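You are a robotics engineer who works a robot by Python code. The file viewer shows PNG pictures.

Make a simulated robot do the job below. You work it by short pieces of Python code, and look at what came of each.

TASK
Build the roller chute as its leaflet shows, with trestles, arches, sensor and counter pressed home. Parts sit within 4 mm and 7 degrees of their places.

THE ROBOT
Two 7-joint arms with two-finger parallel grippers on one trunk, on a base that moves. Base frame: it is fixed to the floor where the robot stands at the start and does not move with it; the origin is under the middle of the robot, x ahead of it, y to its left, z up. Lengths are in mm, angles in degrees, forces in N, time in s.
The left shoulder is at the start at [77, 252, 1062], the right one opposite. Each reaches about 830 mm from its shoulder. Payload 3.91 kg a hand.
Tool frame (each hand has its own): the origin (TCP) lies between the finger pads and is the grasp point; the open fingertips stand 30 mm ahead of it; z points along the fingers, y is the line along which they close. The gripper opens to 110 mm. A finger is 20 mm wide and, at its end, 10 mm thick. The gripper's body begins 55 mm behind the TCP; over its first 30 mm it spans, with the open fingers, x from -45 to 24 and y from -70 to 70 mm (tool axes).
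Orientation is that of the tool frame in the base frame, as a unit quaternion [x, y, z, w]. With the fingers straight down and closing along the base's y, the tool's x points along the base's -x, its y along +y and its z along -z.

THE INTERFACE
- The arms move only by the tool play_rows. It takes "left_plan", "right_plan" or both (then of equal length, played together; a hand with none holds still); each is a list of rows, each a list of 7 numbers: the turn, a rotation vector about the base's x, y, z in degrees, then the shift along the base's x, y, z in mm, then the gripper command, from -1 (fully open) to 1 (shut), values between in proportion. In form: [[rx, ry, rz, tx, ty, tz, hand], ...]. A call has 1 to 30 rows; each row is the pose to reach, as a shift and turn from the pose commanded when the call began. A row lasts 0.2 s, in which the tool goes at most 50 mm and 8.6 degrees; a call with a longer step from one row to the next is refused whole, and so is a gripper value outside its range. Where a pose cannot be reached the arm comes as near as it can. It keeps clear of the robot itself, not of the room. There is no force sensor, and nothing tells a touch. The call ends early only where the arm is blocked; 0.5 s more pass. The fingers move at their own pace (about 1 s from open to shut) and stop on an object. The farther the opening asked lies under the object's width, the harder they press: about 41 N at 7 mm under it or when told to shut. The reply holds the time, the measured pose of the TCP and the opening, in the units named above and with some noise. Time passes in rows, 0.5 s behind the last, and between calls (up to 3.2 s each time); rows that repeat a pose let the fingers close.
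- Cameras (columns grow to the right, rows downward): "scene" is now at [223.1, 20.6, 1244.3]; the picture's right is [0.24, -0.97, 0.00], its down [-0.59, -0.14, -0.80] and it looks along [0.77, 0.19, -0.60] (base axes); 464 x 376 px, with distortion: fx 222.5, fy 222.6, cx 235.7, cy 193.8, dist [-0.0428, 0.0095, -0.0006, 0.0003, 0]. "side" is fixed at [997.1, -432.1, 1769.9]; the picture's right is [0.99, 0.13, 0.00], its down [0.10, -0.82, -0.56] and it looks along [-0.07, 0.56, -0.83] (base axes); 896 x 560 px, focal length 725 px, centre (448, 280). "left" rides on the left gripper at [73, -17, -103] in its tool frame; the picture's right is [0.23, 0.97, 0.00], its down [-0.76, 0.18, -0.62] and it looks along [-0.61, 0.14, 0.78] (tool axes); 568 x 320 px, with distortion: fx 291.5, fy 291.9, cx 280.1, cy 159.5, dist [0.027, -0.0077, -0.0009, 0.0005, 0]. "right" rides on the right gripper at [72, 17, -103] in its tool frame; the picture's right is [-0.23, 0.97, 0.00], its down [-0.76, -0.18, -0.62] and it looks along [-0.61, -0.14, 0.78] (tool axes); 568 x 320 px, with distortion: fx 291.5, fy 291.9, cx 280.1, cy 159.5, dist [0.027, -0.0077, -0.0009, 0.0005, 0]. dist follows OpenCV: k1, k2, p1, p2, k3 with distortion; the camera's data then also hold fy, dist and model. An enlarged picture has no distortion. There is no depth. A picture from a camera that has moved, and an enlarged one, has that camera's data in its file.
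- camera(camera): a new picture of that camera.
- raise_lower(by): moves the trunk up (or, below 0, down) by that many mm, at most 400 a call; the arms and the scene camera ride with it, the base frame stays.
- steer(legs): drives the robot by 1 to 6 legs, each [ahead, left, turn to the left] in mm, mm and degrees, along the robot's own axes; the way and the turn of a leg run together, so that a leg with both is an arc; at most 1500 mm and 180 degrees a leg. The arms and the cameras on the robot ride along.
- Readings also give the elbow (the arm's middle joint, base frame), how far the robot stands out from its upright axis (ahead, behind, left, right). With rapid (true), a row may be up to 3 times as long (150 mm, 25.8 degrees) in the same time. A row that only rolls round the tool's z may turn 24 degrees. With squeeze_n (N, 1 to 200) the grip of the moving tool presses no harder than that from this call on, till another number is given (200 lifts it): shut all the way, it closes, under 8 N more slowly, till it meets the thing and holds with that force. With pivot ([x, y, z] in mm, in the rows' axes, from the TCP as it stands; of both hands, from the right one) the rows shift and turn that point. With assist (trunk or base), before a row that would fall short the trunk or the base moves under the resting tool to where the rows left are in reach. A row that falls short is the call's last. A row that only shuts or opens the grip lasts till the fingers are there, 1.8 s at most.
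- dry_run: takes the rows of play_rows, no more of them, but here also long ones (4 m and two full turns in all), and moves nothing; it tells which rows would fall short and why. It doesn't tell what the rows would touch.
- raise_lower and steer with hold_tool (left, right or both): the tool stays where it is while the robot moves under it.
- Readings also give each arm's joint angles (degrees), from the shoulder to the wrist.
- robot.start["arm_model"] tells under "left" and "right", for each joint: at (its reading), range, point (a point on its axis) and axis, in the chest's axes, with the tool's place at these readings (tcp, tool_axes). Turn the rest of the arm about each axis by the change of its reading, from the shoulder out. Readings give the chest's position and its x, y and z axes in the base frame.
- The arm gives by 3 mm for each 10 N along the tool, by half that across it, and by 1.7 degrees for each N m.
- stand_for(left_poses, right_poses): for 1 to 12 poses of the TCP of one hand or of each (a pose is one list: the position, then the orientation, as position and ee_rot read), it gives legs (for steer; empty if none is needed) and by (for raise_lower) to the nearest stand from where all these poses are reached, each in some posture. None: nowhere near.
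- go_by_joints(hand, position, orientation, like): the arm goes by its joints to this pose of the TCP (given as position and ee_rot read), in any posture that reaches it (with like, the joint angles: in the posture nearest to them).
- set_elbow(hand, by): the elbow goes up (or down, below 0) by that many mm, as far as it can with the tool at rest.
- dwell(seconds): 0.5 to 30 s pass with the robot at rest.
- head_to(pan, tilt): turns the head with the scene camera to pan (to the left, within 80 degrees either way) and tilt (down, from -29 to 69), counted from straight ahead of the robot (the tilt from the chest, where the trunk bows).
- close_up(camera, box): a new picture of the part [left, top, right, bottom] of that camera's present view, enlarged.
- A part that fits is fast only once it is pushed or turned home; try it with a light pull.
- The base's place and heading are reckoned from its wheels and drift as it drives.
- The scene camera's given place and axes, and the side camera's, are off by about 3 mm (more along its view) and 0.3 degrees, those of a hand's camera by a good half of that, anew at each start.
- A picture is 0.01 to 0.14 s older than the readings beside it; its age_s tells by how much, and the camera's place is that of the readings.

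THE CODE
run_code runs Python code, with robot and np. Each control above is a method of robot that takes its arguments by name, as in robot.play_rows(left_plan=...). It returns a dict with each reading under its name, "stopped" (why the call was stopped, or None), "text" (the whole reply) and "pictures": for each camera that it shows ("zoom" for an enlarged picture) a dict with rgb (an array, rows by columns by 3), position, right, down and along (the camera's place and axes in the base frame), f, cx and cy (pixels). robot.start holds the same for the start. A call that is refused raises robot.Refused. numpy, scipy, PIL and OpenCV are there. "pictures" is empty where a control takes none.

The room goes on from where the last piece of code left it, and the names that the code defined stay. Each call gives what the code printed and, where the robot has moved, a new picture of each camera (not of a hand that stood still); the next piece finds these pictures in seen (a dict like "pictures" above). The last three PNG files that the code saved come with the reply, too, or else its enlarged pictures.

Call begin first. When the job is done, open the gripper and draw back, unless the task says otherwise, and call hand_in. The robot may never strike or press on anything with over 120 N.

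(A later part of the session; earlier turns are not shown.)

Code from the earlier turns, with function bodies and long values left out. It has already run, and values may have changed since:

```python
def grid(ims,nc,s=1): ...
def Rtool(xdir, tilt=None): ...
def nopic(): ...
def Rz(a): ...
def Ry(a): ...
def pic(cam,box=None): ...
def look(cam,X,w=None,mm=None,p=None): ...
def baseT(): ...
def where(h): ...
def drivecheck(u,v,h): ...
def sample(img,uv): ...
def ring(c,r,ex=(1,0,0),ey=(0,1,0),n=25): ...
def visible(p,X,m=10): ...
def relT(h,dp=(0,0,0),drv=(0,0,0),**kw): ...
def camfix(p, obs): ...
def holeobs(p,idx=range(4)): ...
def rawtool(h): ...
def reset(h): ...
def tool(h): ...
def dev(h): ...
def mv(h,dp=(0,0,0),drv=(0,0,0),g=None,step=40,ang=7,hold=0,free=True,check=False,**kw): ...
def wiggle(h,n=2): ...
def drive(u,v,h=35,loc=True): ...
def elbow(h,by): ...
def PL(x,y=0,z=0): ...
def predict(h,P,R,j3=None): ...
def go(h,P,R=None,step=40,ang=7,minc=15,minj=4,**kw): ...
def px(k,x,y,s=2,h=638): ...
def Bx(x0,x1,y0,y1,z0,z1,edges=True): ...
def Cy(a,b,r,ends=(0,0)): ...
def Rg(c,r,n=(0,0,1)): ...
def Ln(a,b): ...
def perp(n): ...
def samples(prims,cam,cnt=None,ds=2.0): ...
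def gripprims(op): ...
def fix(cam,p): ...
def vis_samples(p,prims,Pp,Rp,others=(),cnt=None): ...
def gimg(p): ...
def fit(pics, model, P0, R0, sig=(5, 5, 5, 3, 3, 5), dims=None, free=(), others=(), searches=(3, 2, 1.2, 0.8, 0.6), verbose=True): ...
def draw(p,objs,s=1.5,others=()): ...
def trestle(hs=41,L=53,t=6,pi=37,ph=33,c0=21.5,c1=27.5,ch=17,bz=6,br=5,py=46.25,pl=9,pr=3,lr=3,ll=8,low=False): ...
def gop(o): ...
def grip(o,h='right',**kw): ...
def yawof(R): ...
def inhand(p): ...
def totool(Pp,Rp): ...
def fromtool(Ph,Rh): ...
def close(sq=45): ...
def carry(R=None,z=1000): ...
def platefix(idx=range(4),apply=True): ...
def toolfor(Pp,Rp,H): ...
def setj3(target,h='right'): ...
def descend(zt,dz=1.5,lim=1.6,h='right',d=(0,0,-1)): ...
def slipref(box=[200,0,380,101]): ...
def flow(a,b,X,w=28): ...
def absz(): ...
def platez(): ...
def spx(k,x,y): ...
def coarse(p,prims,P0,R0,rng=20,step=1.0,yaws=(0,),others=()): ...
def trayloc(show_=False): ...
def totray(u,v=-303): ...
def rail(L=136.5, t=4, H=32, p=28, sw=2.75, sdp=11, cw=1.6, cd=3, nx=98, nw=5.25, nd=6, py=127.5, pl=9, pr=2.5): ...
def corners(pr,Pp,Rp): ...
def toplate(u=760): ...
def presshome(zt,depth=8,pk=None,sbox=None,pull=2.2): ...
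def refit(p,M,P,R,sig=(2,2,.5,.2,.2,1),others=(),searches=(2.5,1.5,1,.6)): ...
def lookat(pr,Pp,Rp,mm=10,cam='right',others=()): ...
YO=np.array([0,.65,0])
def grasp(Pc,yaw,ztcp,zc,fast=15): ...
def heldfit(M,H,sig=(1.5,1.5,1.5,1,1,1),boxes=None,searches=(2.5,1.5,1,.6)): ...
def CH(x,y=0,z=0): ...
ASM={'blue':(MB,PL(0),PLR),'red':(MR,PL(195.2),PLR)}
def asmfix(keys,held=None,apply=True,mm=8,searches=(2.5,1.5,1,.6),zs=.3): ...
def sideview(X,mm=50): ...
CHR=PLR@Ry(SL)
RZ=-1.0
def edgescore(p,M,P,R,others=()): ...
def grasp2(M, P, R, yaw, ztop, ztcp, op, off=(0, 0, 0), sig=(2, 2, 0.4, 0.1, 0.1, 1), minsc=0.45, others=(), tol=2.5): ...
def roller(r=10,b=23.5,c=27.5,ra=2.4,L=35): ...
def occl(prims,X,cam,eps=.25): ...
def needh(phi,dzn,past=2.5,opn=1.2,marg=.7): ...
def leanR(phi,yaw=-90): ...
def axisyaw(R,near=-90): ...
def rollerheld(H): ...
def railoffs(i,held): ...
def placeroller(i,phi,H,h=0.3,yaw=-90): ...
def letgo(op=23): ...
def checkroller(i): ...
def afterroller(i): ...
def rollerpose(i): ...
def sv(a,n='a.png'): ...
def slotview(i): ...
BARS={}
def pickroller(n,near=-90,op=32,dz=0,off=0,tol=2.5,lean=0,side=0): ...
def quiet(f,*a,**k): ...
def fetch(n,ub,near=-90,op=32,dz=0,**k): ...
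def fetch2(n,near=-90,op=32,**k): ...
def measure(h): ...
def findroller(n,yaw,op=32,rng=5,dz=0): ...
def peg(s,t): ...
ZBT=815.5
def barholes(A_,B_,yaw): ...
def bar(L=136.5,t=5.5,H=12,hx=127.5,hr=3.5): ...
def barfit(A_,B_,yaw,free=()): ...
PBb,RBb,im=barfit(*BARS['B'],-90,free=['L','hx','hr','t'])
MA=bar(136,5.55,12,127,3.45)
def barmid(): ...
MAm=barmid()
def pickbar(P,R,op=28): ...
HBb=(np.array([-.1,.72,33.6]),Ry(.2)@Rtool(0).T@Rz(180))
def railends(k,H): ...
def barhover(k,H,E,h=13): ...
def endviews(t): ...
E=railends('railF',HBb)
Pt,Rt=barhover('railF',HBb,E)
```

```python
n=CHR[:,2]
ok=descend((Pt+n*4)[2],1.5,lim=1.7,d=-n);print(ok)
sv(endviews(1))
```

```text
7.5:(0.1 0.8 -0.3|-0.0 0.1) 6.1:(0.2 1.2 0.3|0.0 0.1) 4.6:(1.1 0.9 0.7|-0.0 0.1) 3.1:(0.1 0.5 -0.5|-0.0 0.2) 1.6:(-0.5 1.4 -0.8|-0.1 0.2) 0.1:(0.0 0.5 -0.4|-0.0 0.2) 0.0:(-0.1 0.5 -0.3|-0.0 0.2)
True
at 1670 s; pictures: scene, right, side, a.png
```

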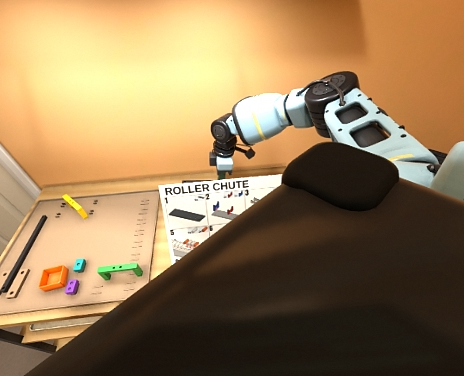

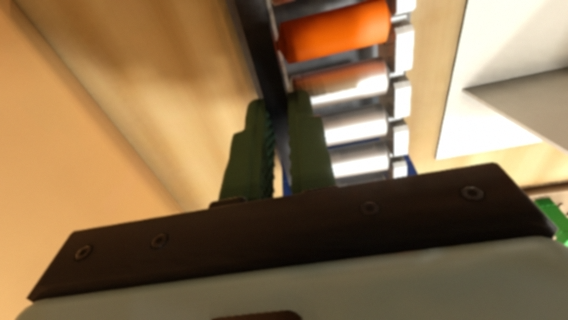

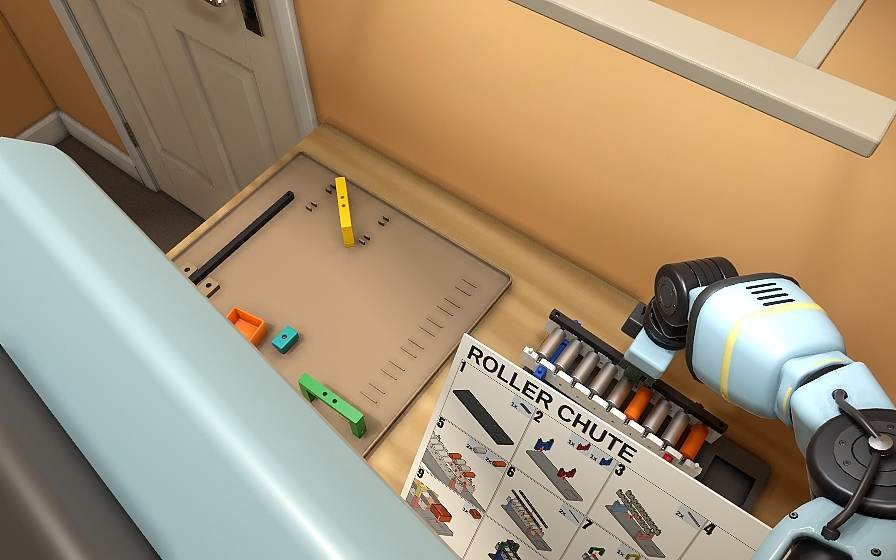

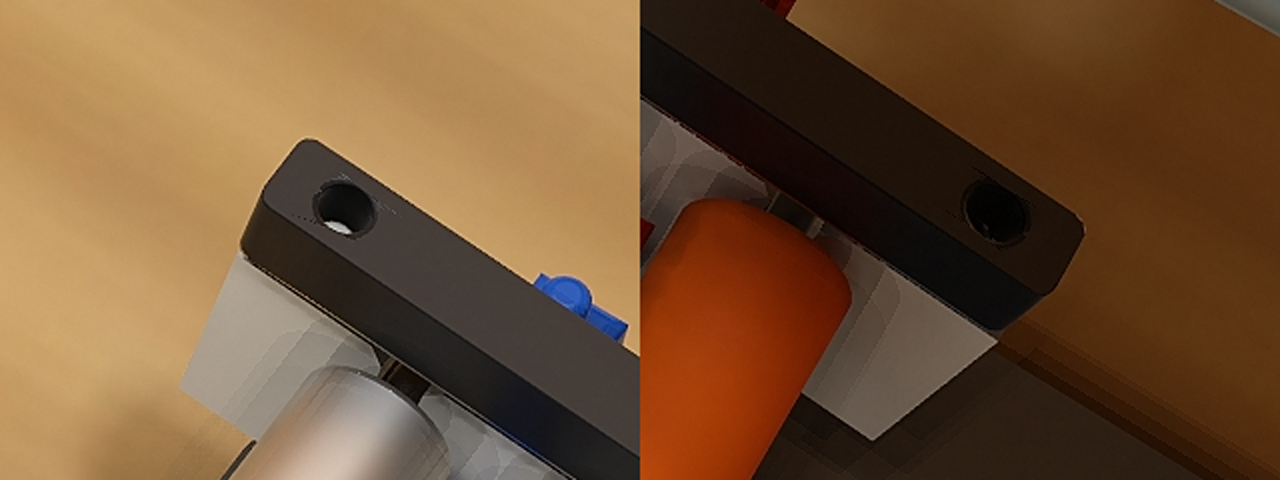

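```python
ok=descend((Pt-n*3)[2],1.2,lim=2.2,d=-n);print(ok,absz()-Pt[2])
mv('right',n*max(0,absz()-tool('right')[0][2]),free=False)
grip(19);mv('right',n*15,step=5);mv('right',[0,0,60],step=20)
sv(endviews(1))
```

```text
5.8:(-0.2 -0.4 -0.8|-0.0 0.1) 4.6:(-0.8 0.5 0.1|-0.0 -0.1) 3.4:(-0.7 0.5 1.3|0.0 -0.1) 2.2:(-0.5 0.5 2.4|0.0 -0.0)
CONTACT [-0.54  0.53  2.36] [ 0.02 -0.05 -0.14]
False 1.5599566997698275
at 1679 s; pictures: scene, right, side, a.png
```

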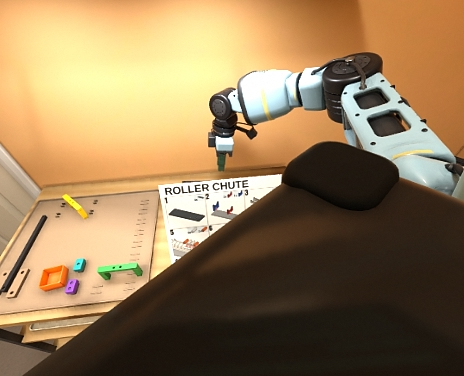

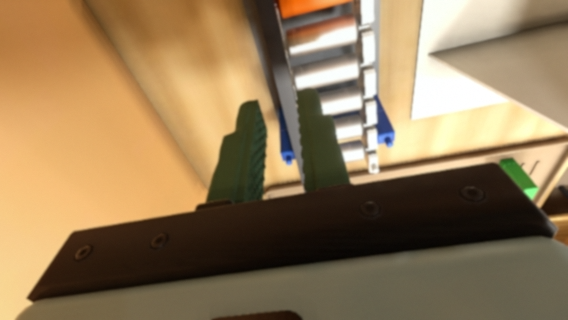

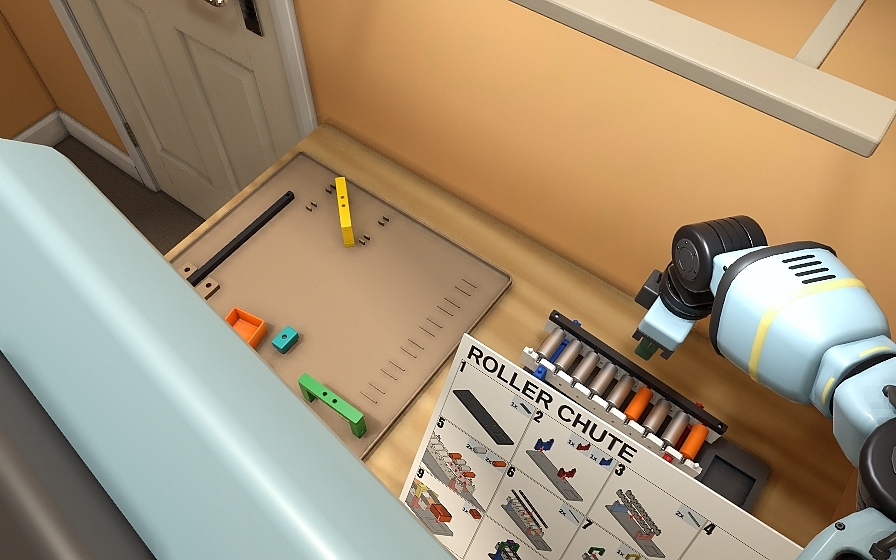

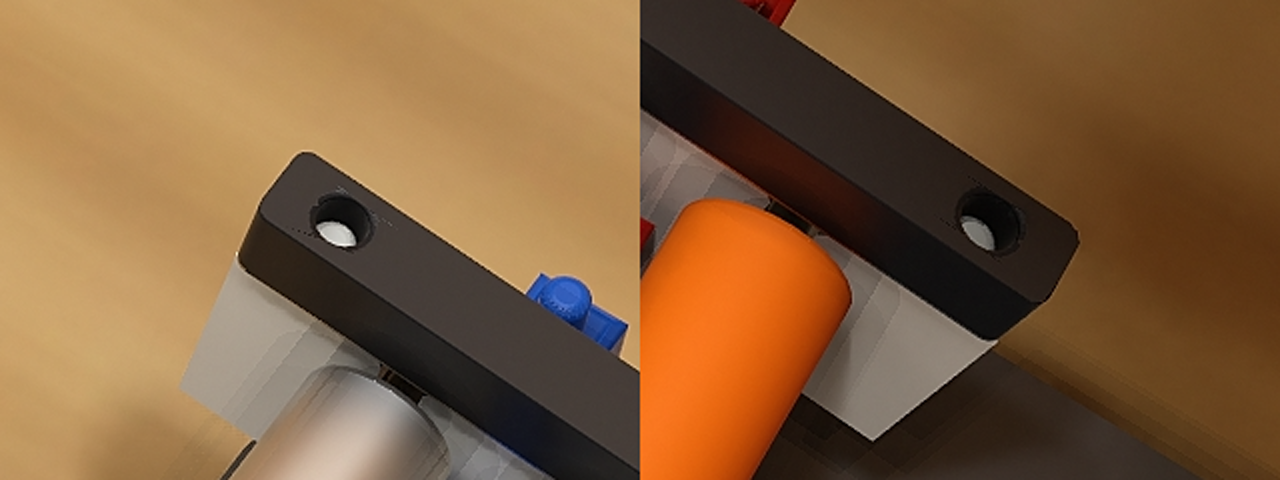

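```python
ASM['barF']=(MA,CH(.5,32.3,RZ+34.3),CHR)
grip(70);go('right',[705,335,1000],Rtool(0));carry(Rtool(-90));quiet(totray,90)
def barfit(A_,B_,yaw):
    Rt=Rtool(yaw);ims_=[]
    for X in(A_,B_):
        X=np.r_[X[:2],ZBT];P=np.r_[X[:2],ZBT+55]-Rt@[32,8,0];P[1]=min(P[1],415)
        go('right',P+[0,0,30],Rt);go('right',P,Rt);wiggle('right',2);ims_.append(look('right',X,w=130))
    P=np.r_[(A_+B_)[:2]/2,803.5];d=B_-A_;R=Rz(np.degrees(np.arctan2(d[1],d[0])))
    P,R=coarse(ims_[1],MA,P,R,6,.7)
    P,R,D=fit(ims_,bar,P,R,sig=(2,2,.3,.05,.02,1),dims=dict(L=136,t=5.55,H=12,hx=127,hr=3.45),free=['L','hx'],searches=(3,2,1.2,.8,.6));print('bar',P,'yaw %.2f'%yawof(R))
    return P,R,grid([draw(q,[(bar(**D),P,R)],1) for q in ims_],2)
PBa,RBa,im=barfit(np.array([86.2,101.5,814]),np.array([88.1,355.5,814]),-90);sv(im);where('right')
```

```text
large innovation [1.35 0.37 6.53]
large innovation [-0.68  0.29  4.09]
coarse 0.65 (next 0.48) [-0.4  0.3] 0
fit dx [ 0.08  0.77 -0.11 -0.01  0.   -0.27] n 165 of 174 med 0.11 sd [0.11 0.04 0.29 0.05 0.02 0.02] {'L': 136.21, 'hx': 127.22}
bar [ 85.98 228.89 803.39] yaw 89.30
right [ 96.47 387.97 870.11] ypr [-90.19, -0.1, -0.01] open 69.6 q [85, 35, -113, 48, 104, -63, 46] elb [ 275.  176. 1196.] clr 210
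at 1729 s; pictures: scene, right, left, side, a.png
```

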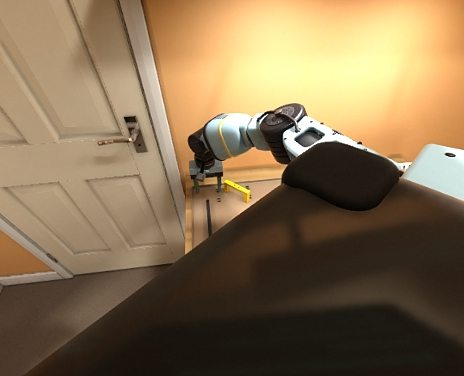

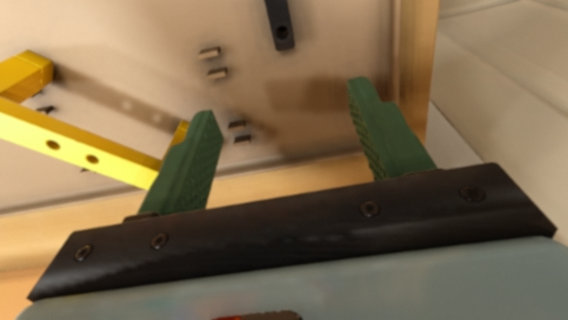

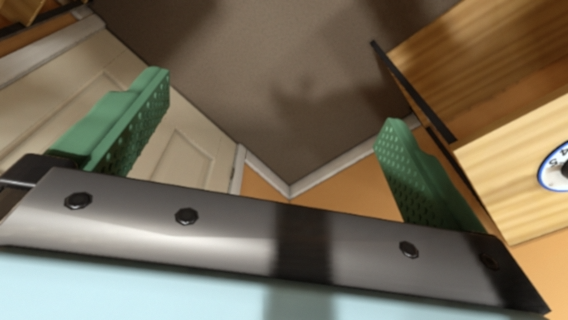

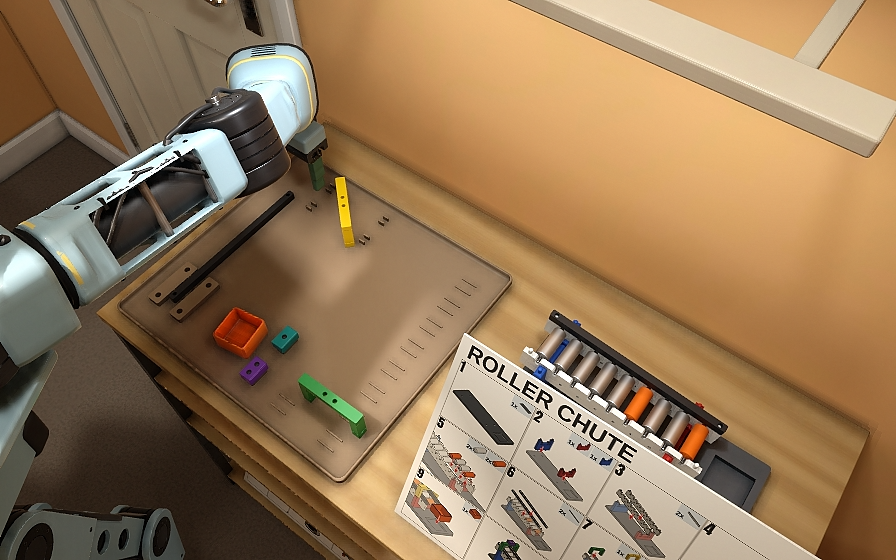

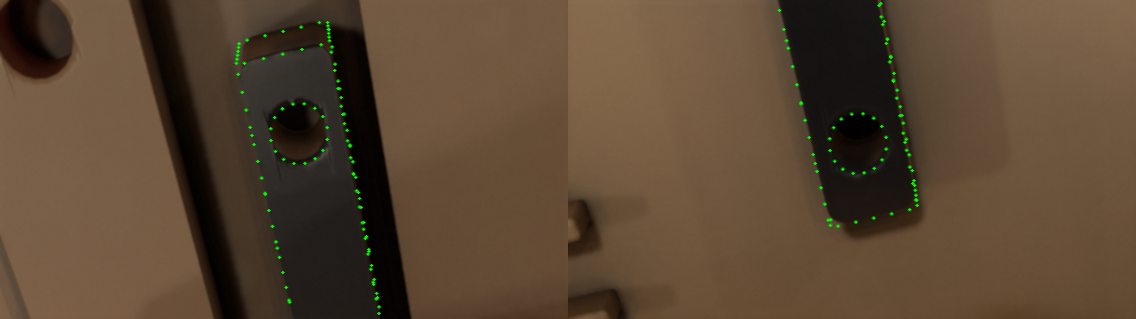

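```python
print(where('right'), baseT())
```

```text
right [ 96.47 387.97 870.11] ypr [-90.19, -0.1, -0.01] open 69.6 q [85, 35, -113, 48, 104, -63, 46] elb [ 275.  176. 1196.] clr 210
None [  87.03 -298.52   34.75]
at 1729 s; pictures: none, as the robot has not moved
```

```python
print(PBa,yawof(RBa))
mv('right',[0,0,20])
H=pickbar(PBa,RBa);where('right')
```

```text
[ 85.98 228.89 803.39] 89.2988869684603
fit dx [-0.    0.29 -0.03 -0.01 -0.    0.14] n 161 of 161 med 0.11 sd [0.01 0.04 0.2  0.05 0.02 0.07] {}
hover check shift [-0.29  0.   -0.03] score 0.92
8.3:(-0.4 -0.2 -0.6|0.0 0.0) 6.1:(-0.3 0.9 0.2|0.0 -0.0) 3.9:(0.7 -0.8 -0.5|0.1 0.0) 1.7:(0.2 -0.5 0.0|0.0 0.0) 0.0:(1.0 0.1 -0.1|0.1 -0.0)
closed: opening 10.0 dev [ 1.    0.11 -0.04] [ 0.09 -0.05  0.08]
closed: opening 9.9 dev [ 1.    0.11 -0.04] [ 0.09 -0.05  0.07]
held [-0.01  0.66 34.14]
fit dx [-0.    0.05 -0.1  -0.03 -0.    0.06] n 82 of 83 med 0.02 sd [0.01 0.09 0.44 0.25 0.1  0.1 ] {}
held [-0.01  0.71 34.24] [[-1.0, 0.0009, -0.0005], [0.0009, 1.0, 0.0005], [0.0005, 0.0005, -1.0]]
right [ 87.03 228.45 915.36] ypr [-90.71, 0.08, 0.02] open 9.9 q [100, 48, -122, 100, 87, -60, 87] elb [ 350.  179. 1259.] clr 147
at 1759 s; pictures: scene, right, side, a.png
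```

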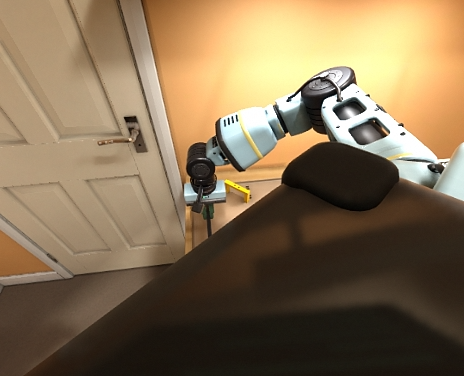

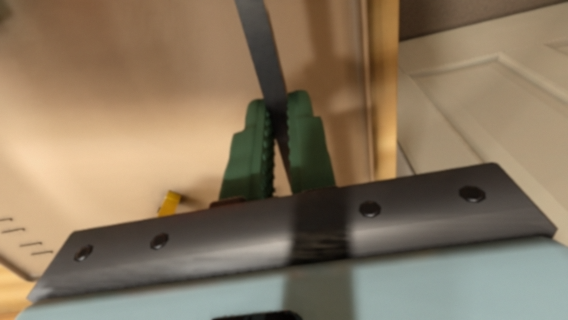

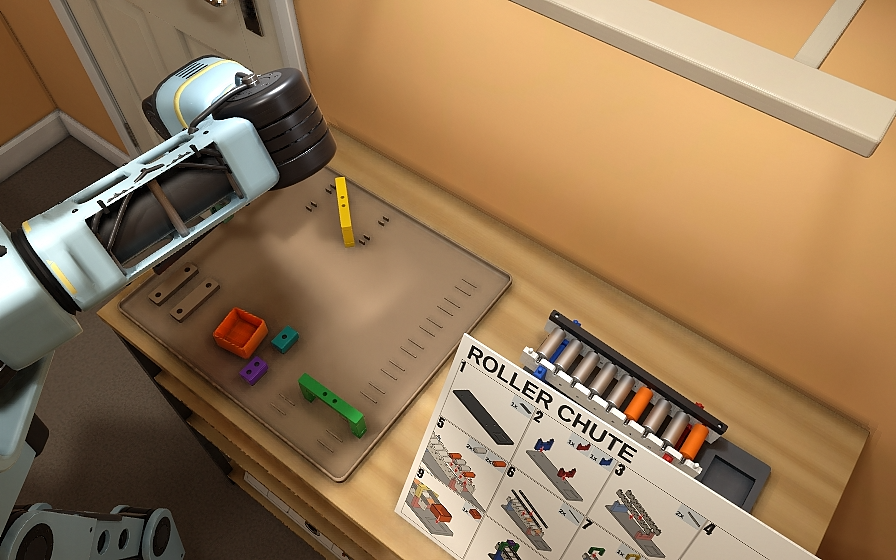

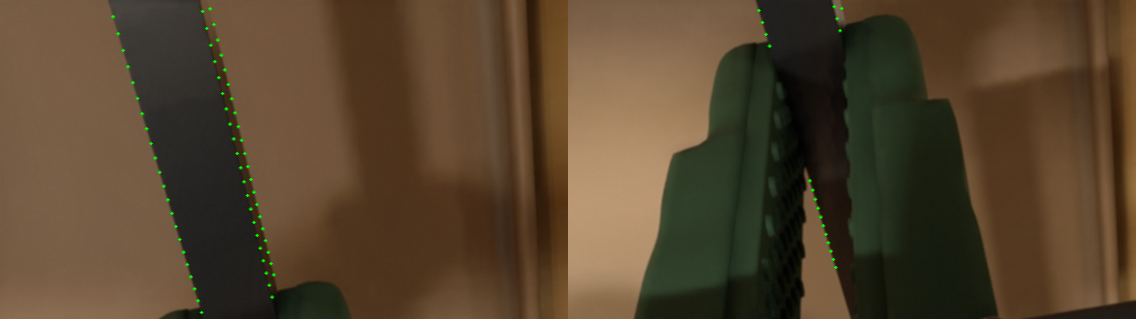

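```python
carry(Rtool(-90)); go('right',tool('right')[0],Rtool(0)); toplate(690); where('right'); print(baseT())
```

```text
loc 58 [7.47, 3.19, 0.05, 0.0, 0.0, 0.75] px 0.10 base [ 700.82 -293.18   34.8 ]
right [ 712.73  336.18 1000.99] ypr [0.42, 0.13, 0.88] open 9.9 q [103, 50, -114, 81, 97, -72, -26] elb [ 968.  179. 1279.] clr 116
[ 700.82 -293.18   34.8 ]
at 1774 s; pictures: scene, right, left, side, 4326_zoom.png
```

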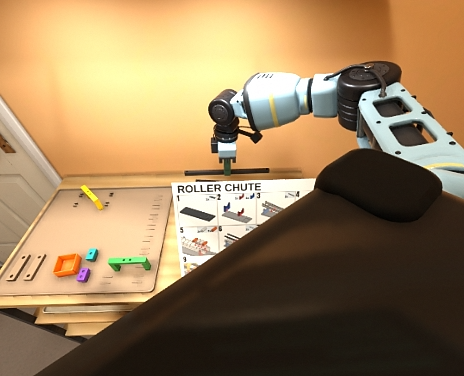

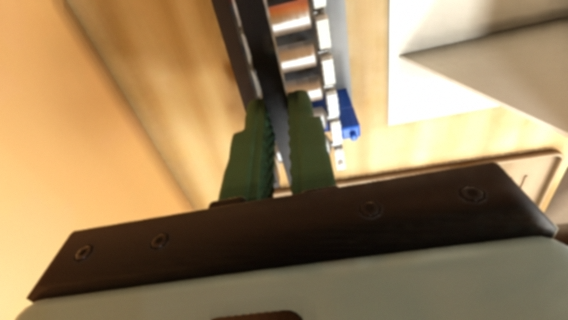

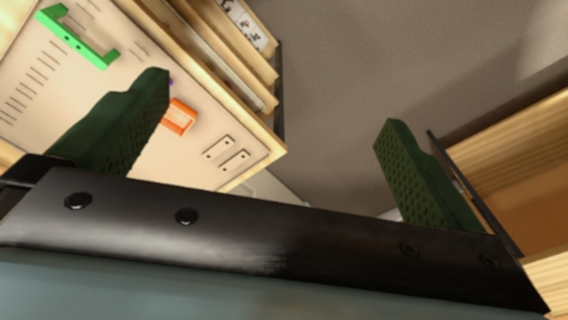

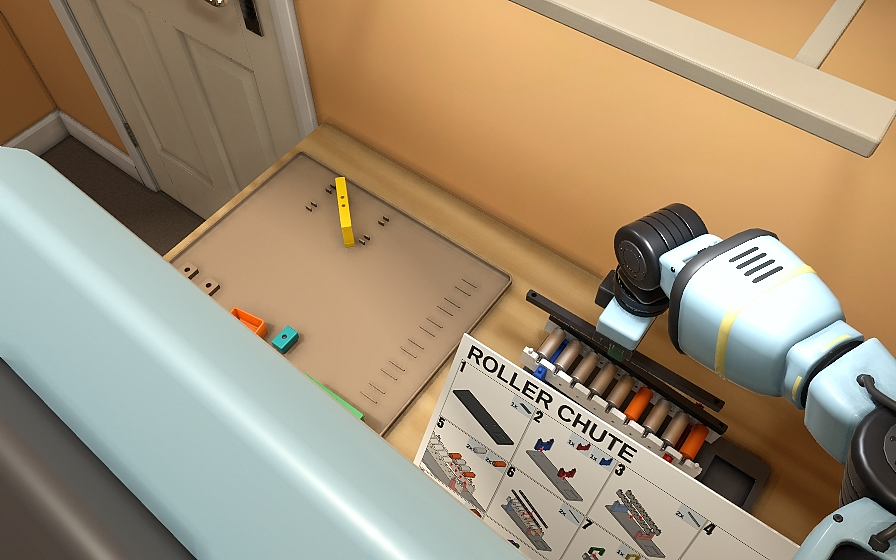

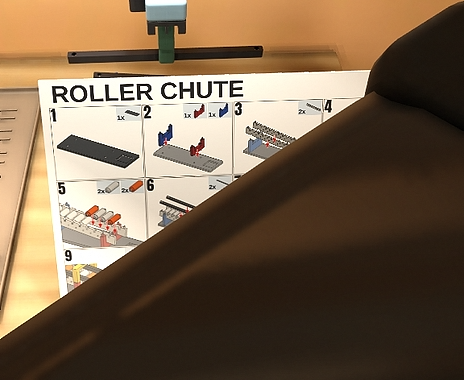

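```python
Rt=CHR@Rz(180)@H[1].T
for s_ in(1,-1):
    X=peg(s_,-1);Pt=X-Rt@[30,19,62];print(X,Pt,predict('right',Pt,Rt))
Pt,Rt_=toolfor(CH(0,-32.3,RZ+33.5),CHR@Rz(180),H);print(Pt,predict('right',Pt,Rt_))
```

```text
[861.55 302.28 868.05] [838.4  321.4  932.89] (array([  95.57,   69.16, -113.8 ,   90.3 ,   93.57,  -60.63,  -35.36]), np.float64(57.69477251108016), np.float64(33.2), np.float64(3.723536086987433e-13))
[608.   302.86 895.15] [584.85 321.97 959.99] (array([  96.73,   30.84, -113.8 ,   64.65,  103.76,  -63.51,  -24.27]), np.float64(56.92507020826713), np.float64(33.2), np.float64(5.386181222517078e-13))
[737.85 303.29 915.71] (array([  93.42,   55.53, -113.8 ,   87.78,   92.13,  -58.28,  -23.45]), np.float64(44.10742327388766), np.float64(33.2), np.float64(3.646012321852737e-13))
at 1774 s; pictures: none, as the robot has not moved
```

```python
E=railends('railN',H)
Pt,Rt=barhover('railN',H,E)
sv(endviews(-1),'a.png');nopic()
```

```text
large innovation [-0.34  0.4   7.08]
fit dx [-0.78  0.1   0.02  0.   -0.    0.  ] n 92 of 96 med 0.15 sd [0.12 0.07 0.15 0.02 0.02 0.02] {}
large innovation [1.87 0.32 1.88]
fit dx [-0.19  0.41  0.01  0.    0.   -0.  ] n 54 of 76 med 0.10 sd [0.14 0.08 0.15 0.02 0.02 0.02] {}
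ends [[-0.38, 0.1, 0.02], [0.21, 0.41, 0.01]]
right [739.16 303.55 928.68] ypr [-0.25, 6.16, -0.07] open 9.9 q [102, 55, -124, 89, 97, -55, -24] elb [ 998.  172. 1266.] clr 57
at 1815 s; pictures: scene, right, side, e.png, a.png, n.png
```

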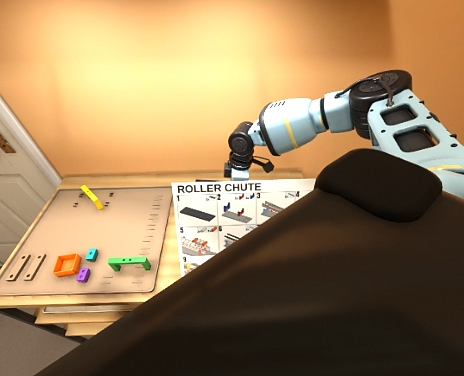

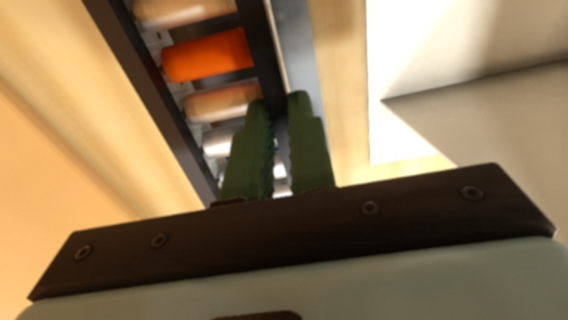

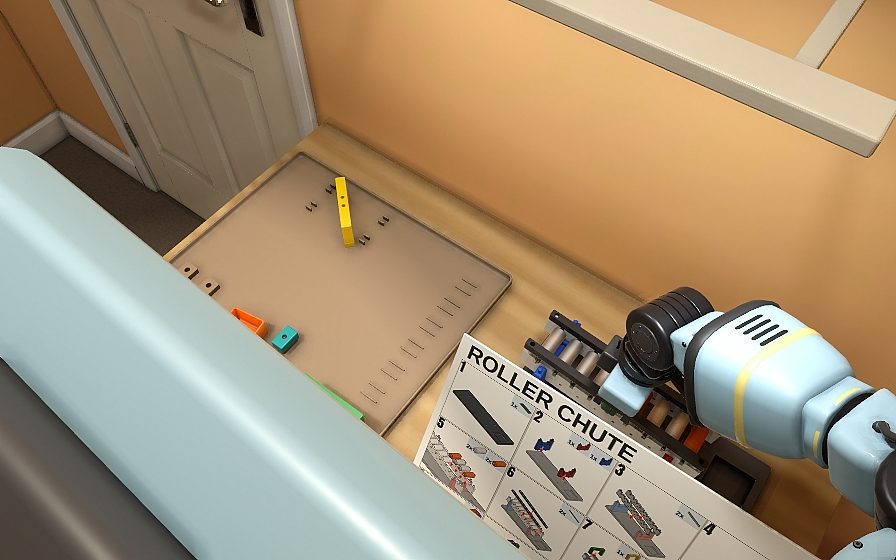

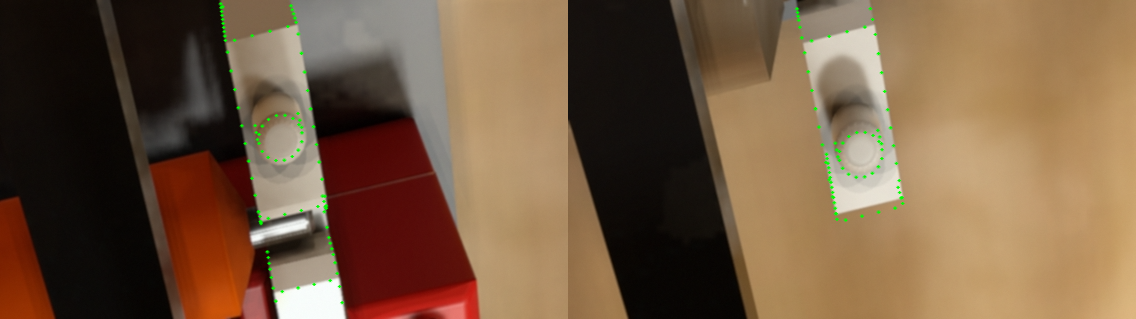

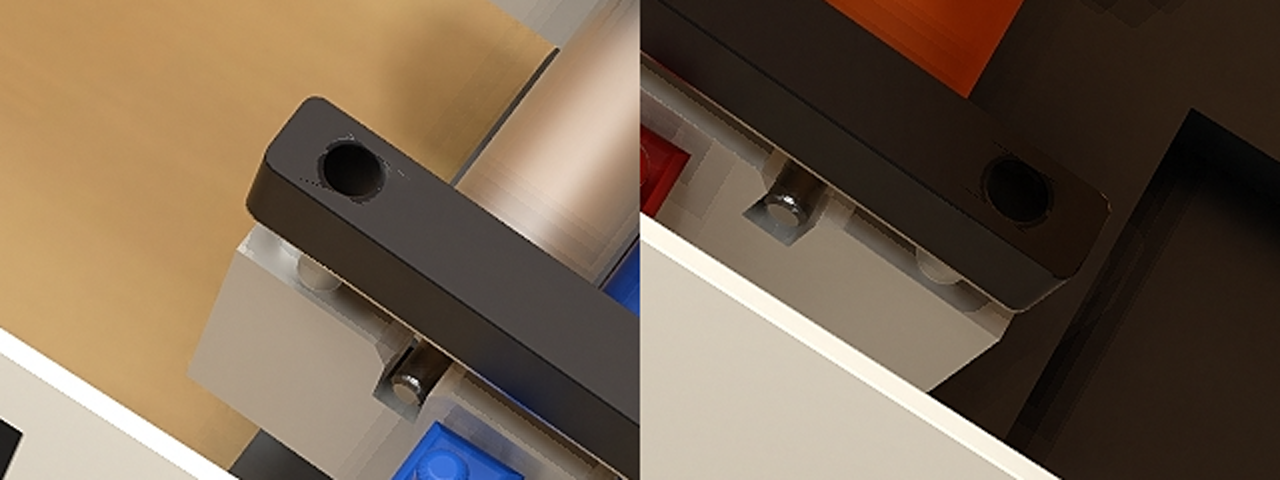

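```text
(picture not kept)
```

```python
n=CHR[:,2]
ok=descend((Pt+n*4)[2],1.5,lim=1.7,d=-n);print(ok,dev('right'))
sv(endviews(-1),'a.png');nopic()
```

```text
7.5:(0.0 -0.6 1.2|-0.1 0.1) 6.0:(0.3 -0.4 -1.0|-0.1 0.2) 4.5:(-0.7 0.2 1.1|-0.0 -0.1) 3.0:(-0.3 -0.3 -0.5|-0.1 -0.0) 1.5:(-0.7 -0.9 0.6|-0.1 0.1) 0.0:(-0.0 -0.2 0.2|-0.1 0.0)
True (array([-0.04, -0.19,  0.2 ]), array([-0.06,  0.04,  0.1 ]))
at 1822 s; pictures: scene, right, side, a.png, n.png
```

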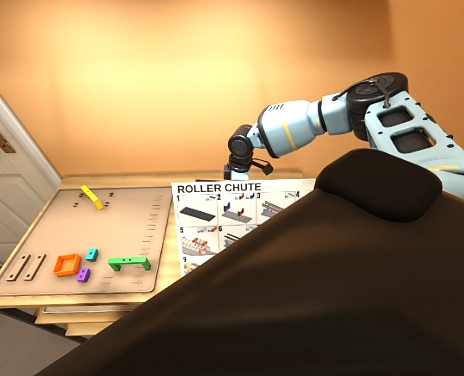

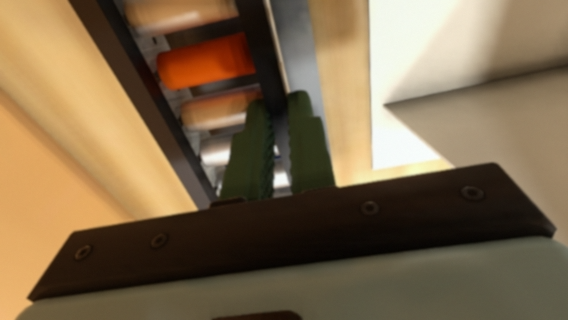

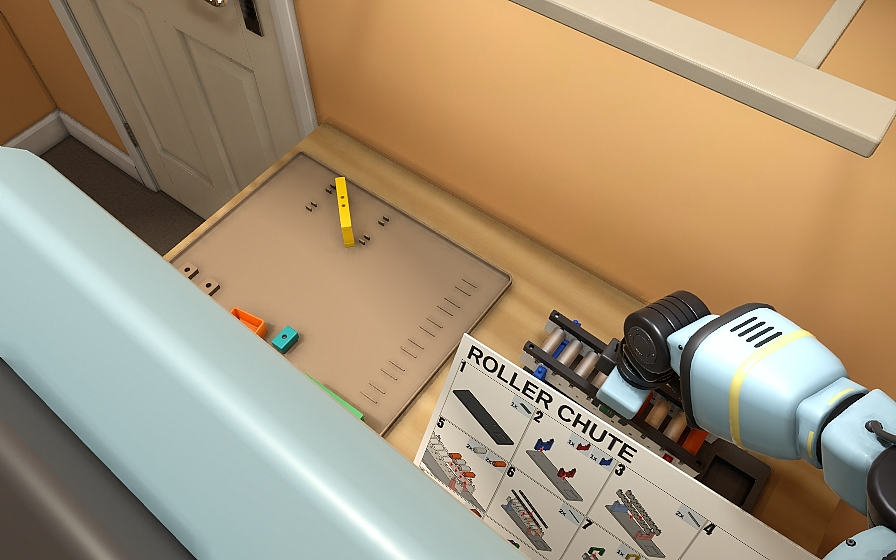

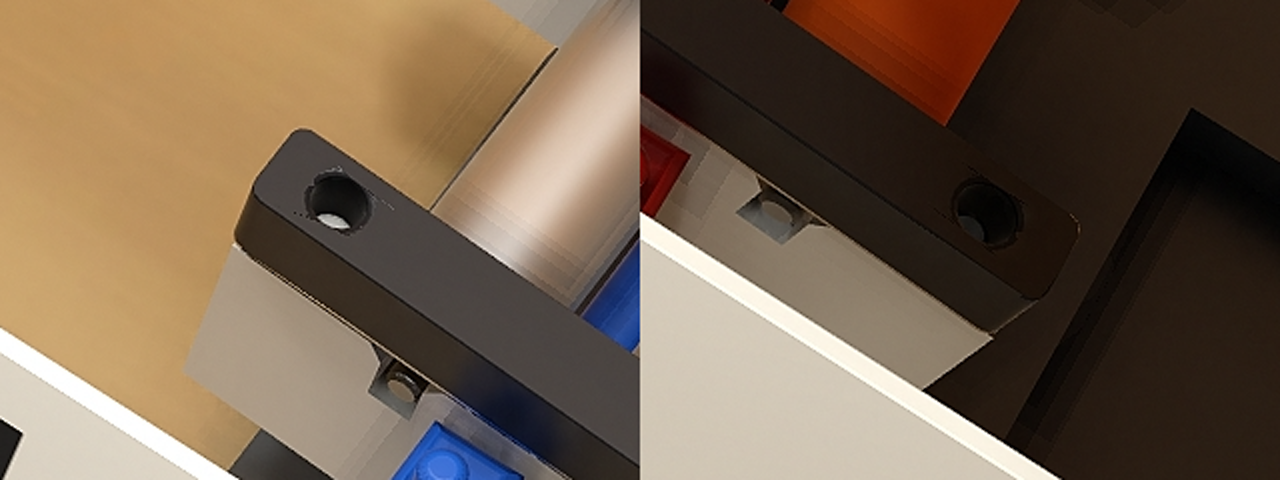

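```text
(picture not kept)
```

```python
ok=descend((Pt-n*3)[2],1.2,lim=2.2,d=-n);print(ok,dev('right'),tool('right')[0]-Pt,absz()-Pt[2])
sv(endviews(-1),'a.png');nopic()
```

```text
5.8:(-0.0 -0.8 0.3|-0.1 0.1) 4.6:(0.3 0.3 0.4|-0.1 0.1) 3.4:(0.4 0.3 -0.1|-0.1 -0.1) 2.2:(0.4 0.3 1.1|-0.0 -0.1) 1.0:(0.5 0.4 2.3|-0.0 -0.1)
CONTACT [0.45 0.35 2.28] [-0.04 -0.07  0.09]
False (array([0.45, 0.35, 2.28]), array([-0.04, -0.07,  0.09])) [-0.2   0.01 -1.95] 0.32872285483733776
at 1826 s; pictures: scene, right, side, a.png, n.png
```

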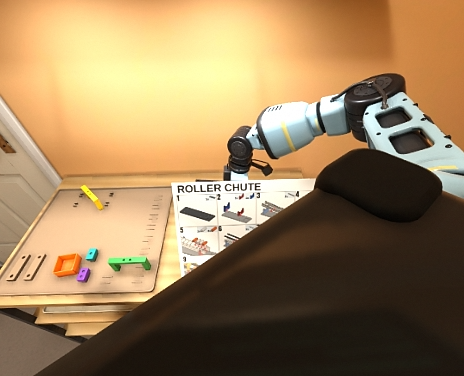

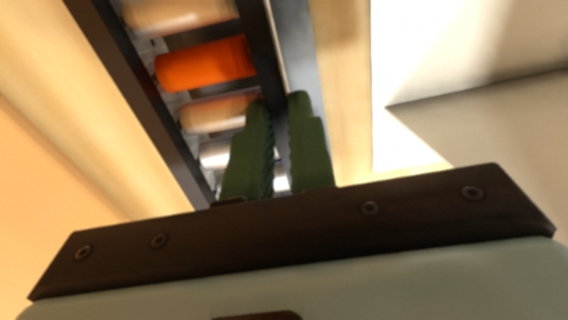

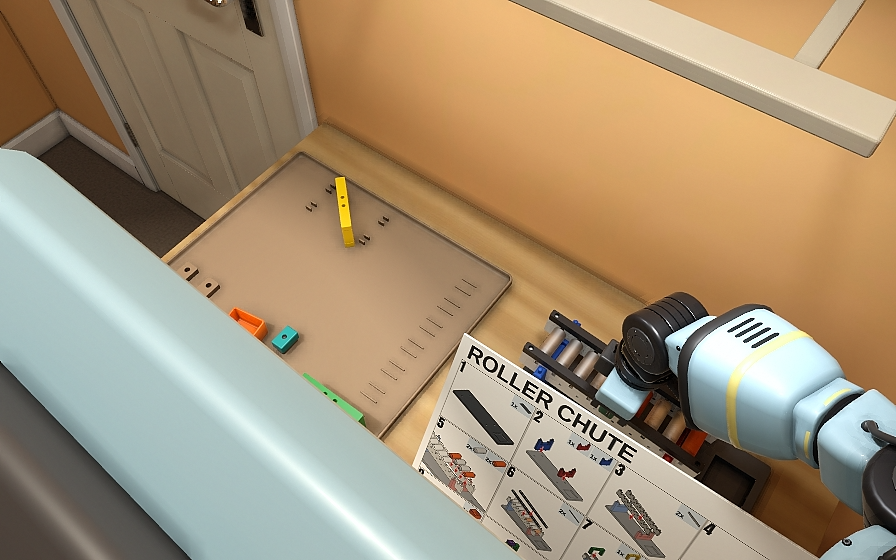

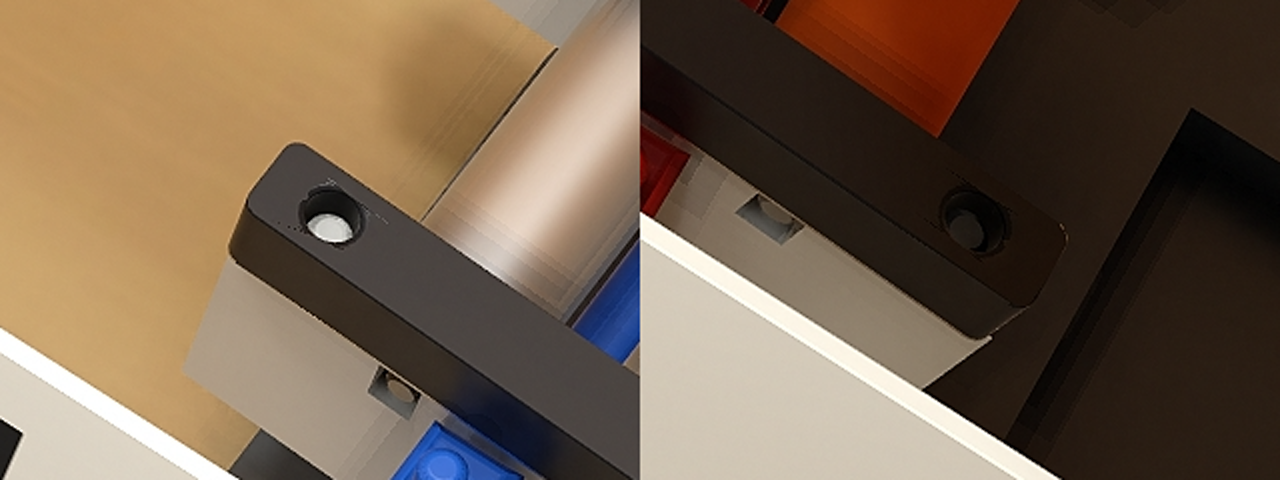

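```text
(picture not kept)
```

```python
ok=descend((Pt-n*4.5)[2],1.2,lim=6,d=-n);zs=absz();print(zs-Pt[2])
mv('right',n*(zs-tool('right')[0][2])/n[2],free=False,step=2);print(dev('right'))
grip(19); mv('right',n*15,step=5); mv('right',[0,0,60])
print(ASM['barF'][1],ASM['barF'][2])
ASM['barN']=(ASM['barF'][0],CH(0,-32.3,RZ+33.5),ASM['barF'][2])
where('right')
p=sideview(CH(0,0,30))
import inspect
sv(grid([endviews(-1),endviews(1)],1),'a.png');nopic()
```

```text
1.3:(0.6 0.4 3.4|-0.0 -0.1) 0.1:(0.7 0.4 4.6|-0.0 -0.1) 0.0:(0.7 0.4 4.7|-0.0 -0.1)
0.2366831628306727
(array([0.22, 0.62, 0.19]), array([-0.06, -0.07,  0.09]))
[734.91 367.17 882.41] [[ 0.99  0.    0.11]
 [-0.    1.   -0.  ]
 [-0.11  0.    0.99]]
right [739.7  303.08 991.21] ypr [-0.23, 6.11, -0.12] open 18.9 q [109, 58, -122, 94, 98, -63, -23] elb [1015.  168. 1290.] clr 100
at 1834 s; pictures: scene, right, side, a.png, n.png
```

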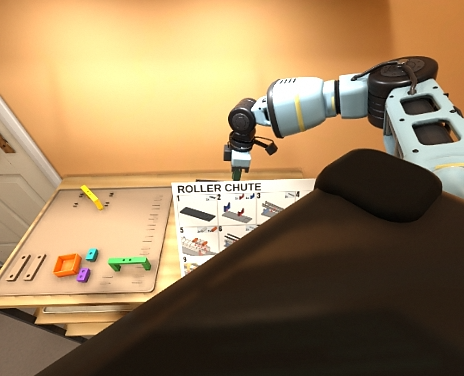

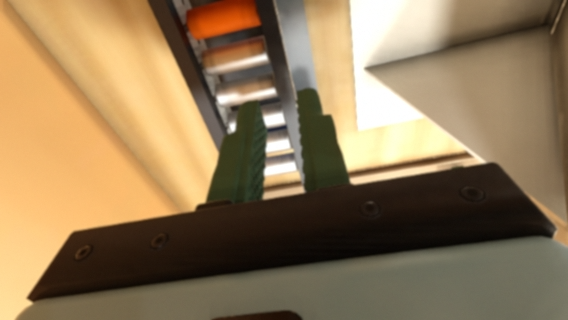

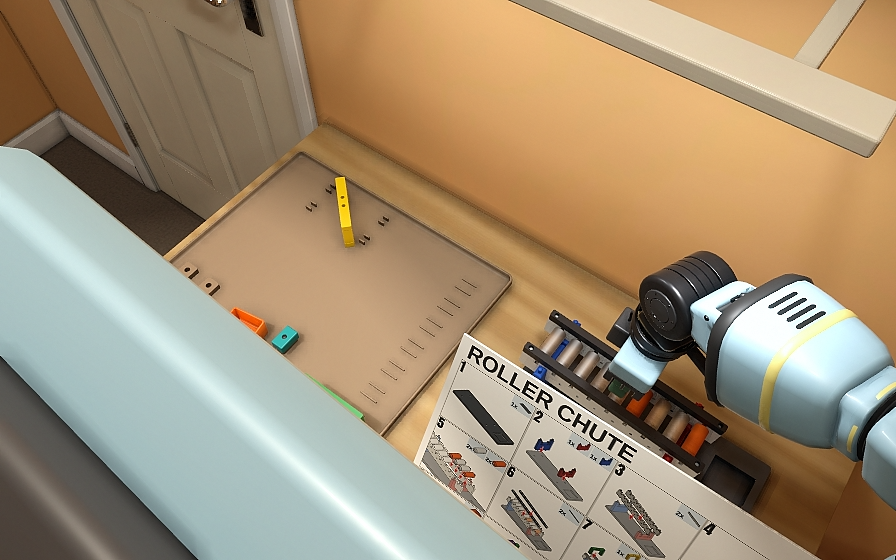

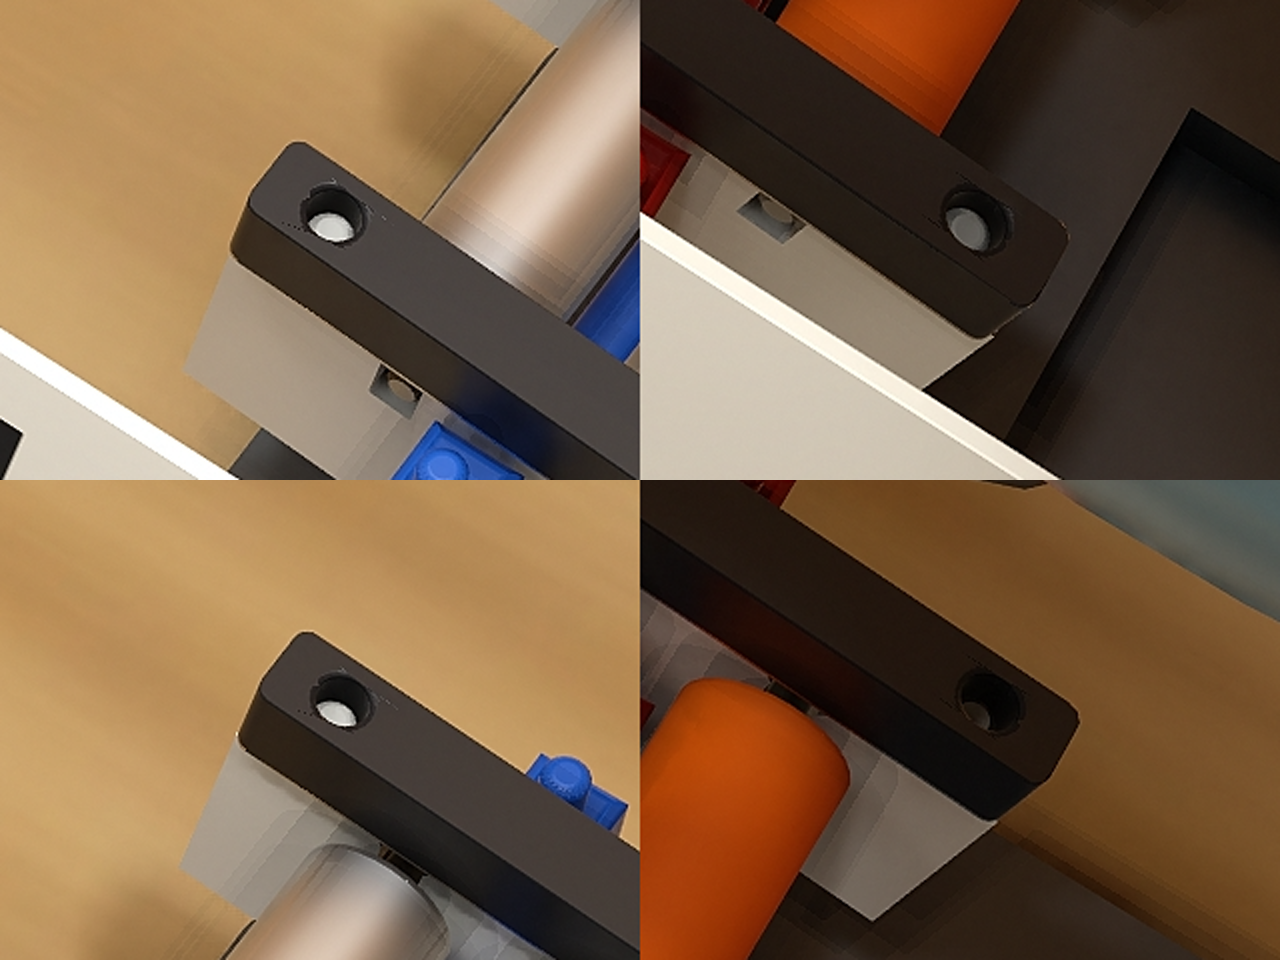

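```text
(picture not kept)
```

```python
carry(Rtool(0)); go('right',tool('right')[0],Rtool(-90)); grip(70); totray(150); where('right')
a=look('side',[207,392,830],w=150);b=look('side',[422,100,830],w=150);c=look('side',[260,120,815],w=150)
SA=(a,b,c);sv(a['rgb'],'a.png');sv(b['rgb'],'a2.png');sv(c['rgb'],'a3.png')
```

```text
coarse 0.30 (next 0.16) [ 6. -1.] 0
fit dx [-0.2  -0.53 -0.01  0.   -0.   -0.13] n 168 of 273 med 0.18 sd [0.28 0.29 0.05 0.02 0.02 0.05] {}
trayloc [ 5.8  -1.53] 0.13 base [ 154.59 -305.26   34.83]
right [ 164.42  323.37 1000.07] ypr [-90.24, 0.23, -1.02] open 70.0 q [109, 48, -123, 82, 102, -68, 64] elb [ 412.  167. 1298.] clr 115
at 1848 s; pictures: scene, right, left, side, a.png, a2.png, a3.png
```

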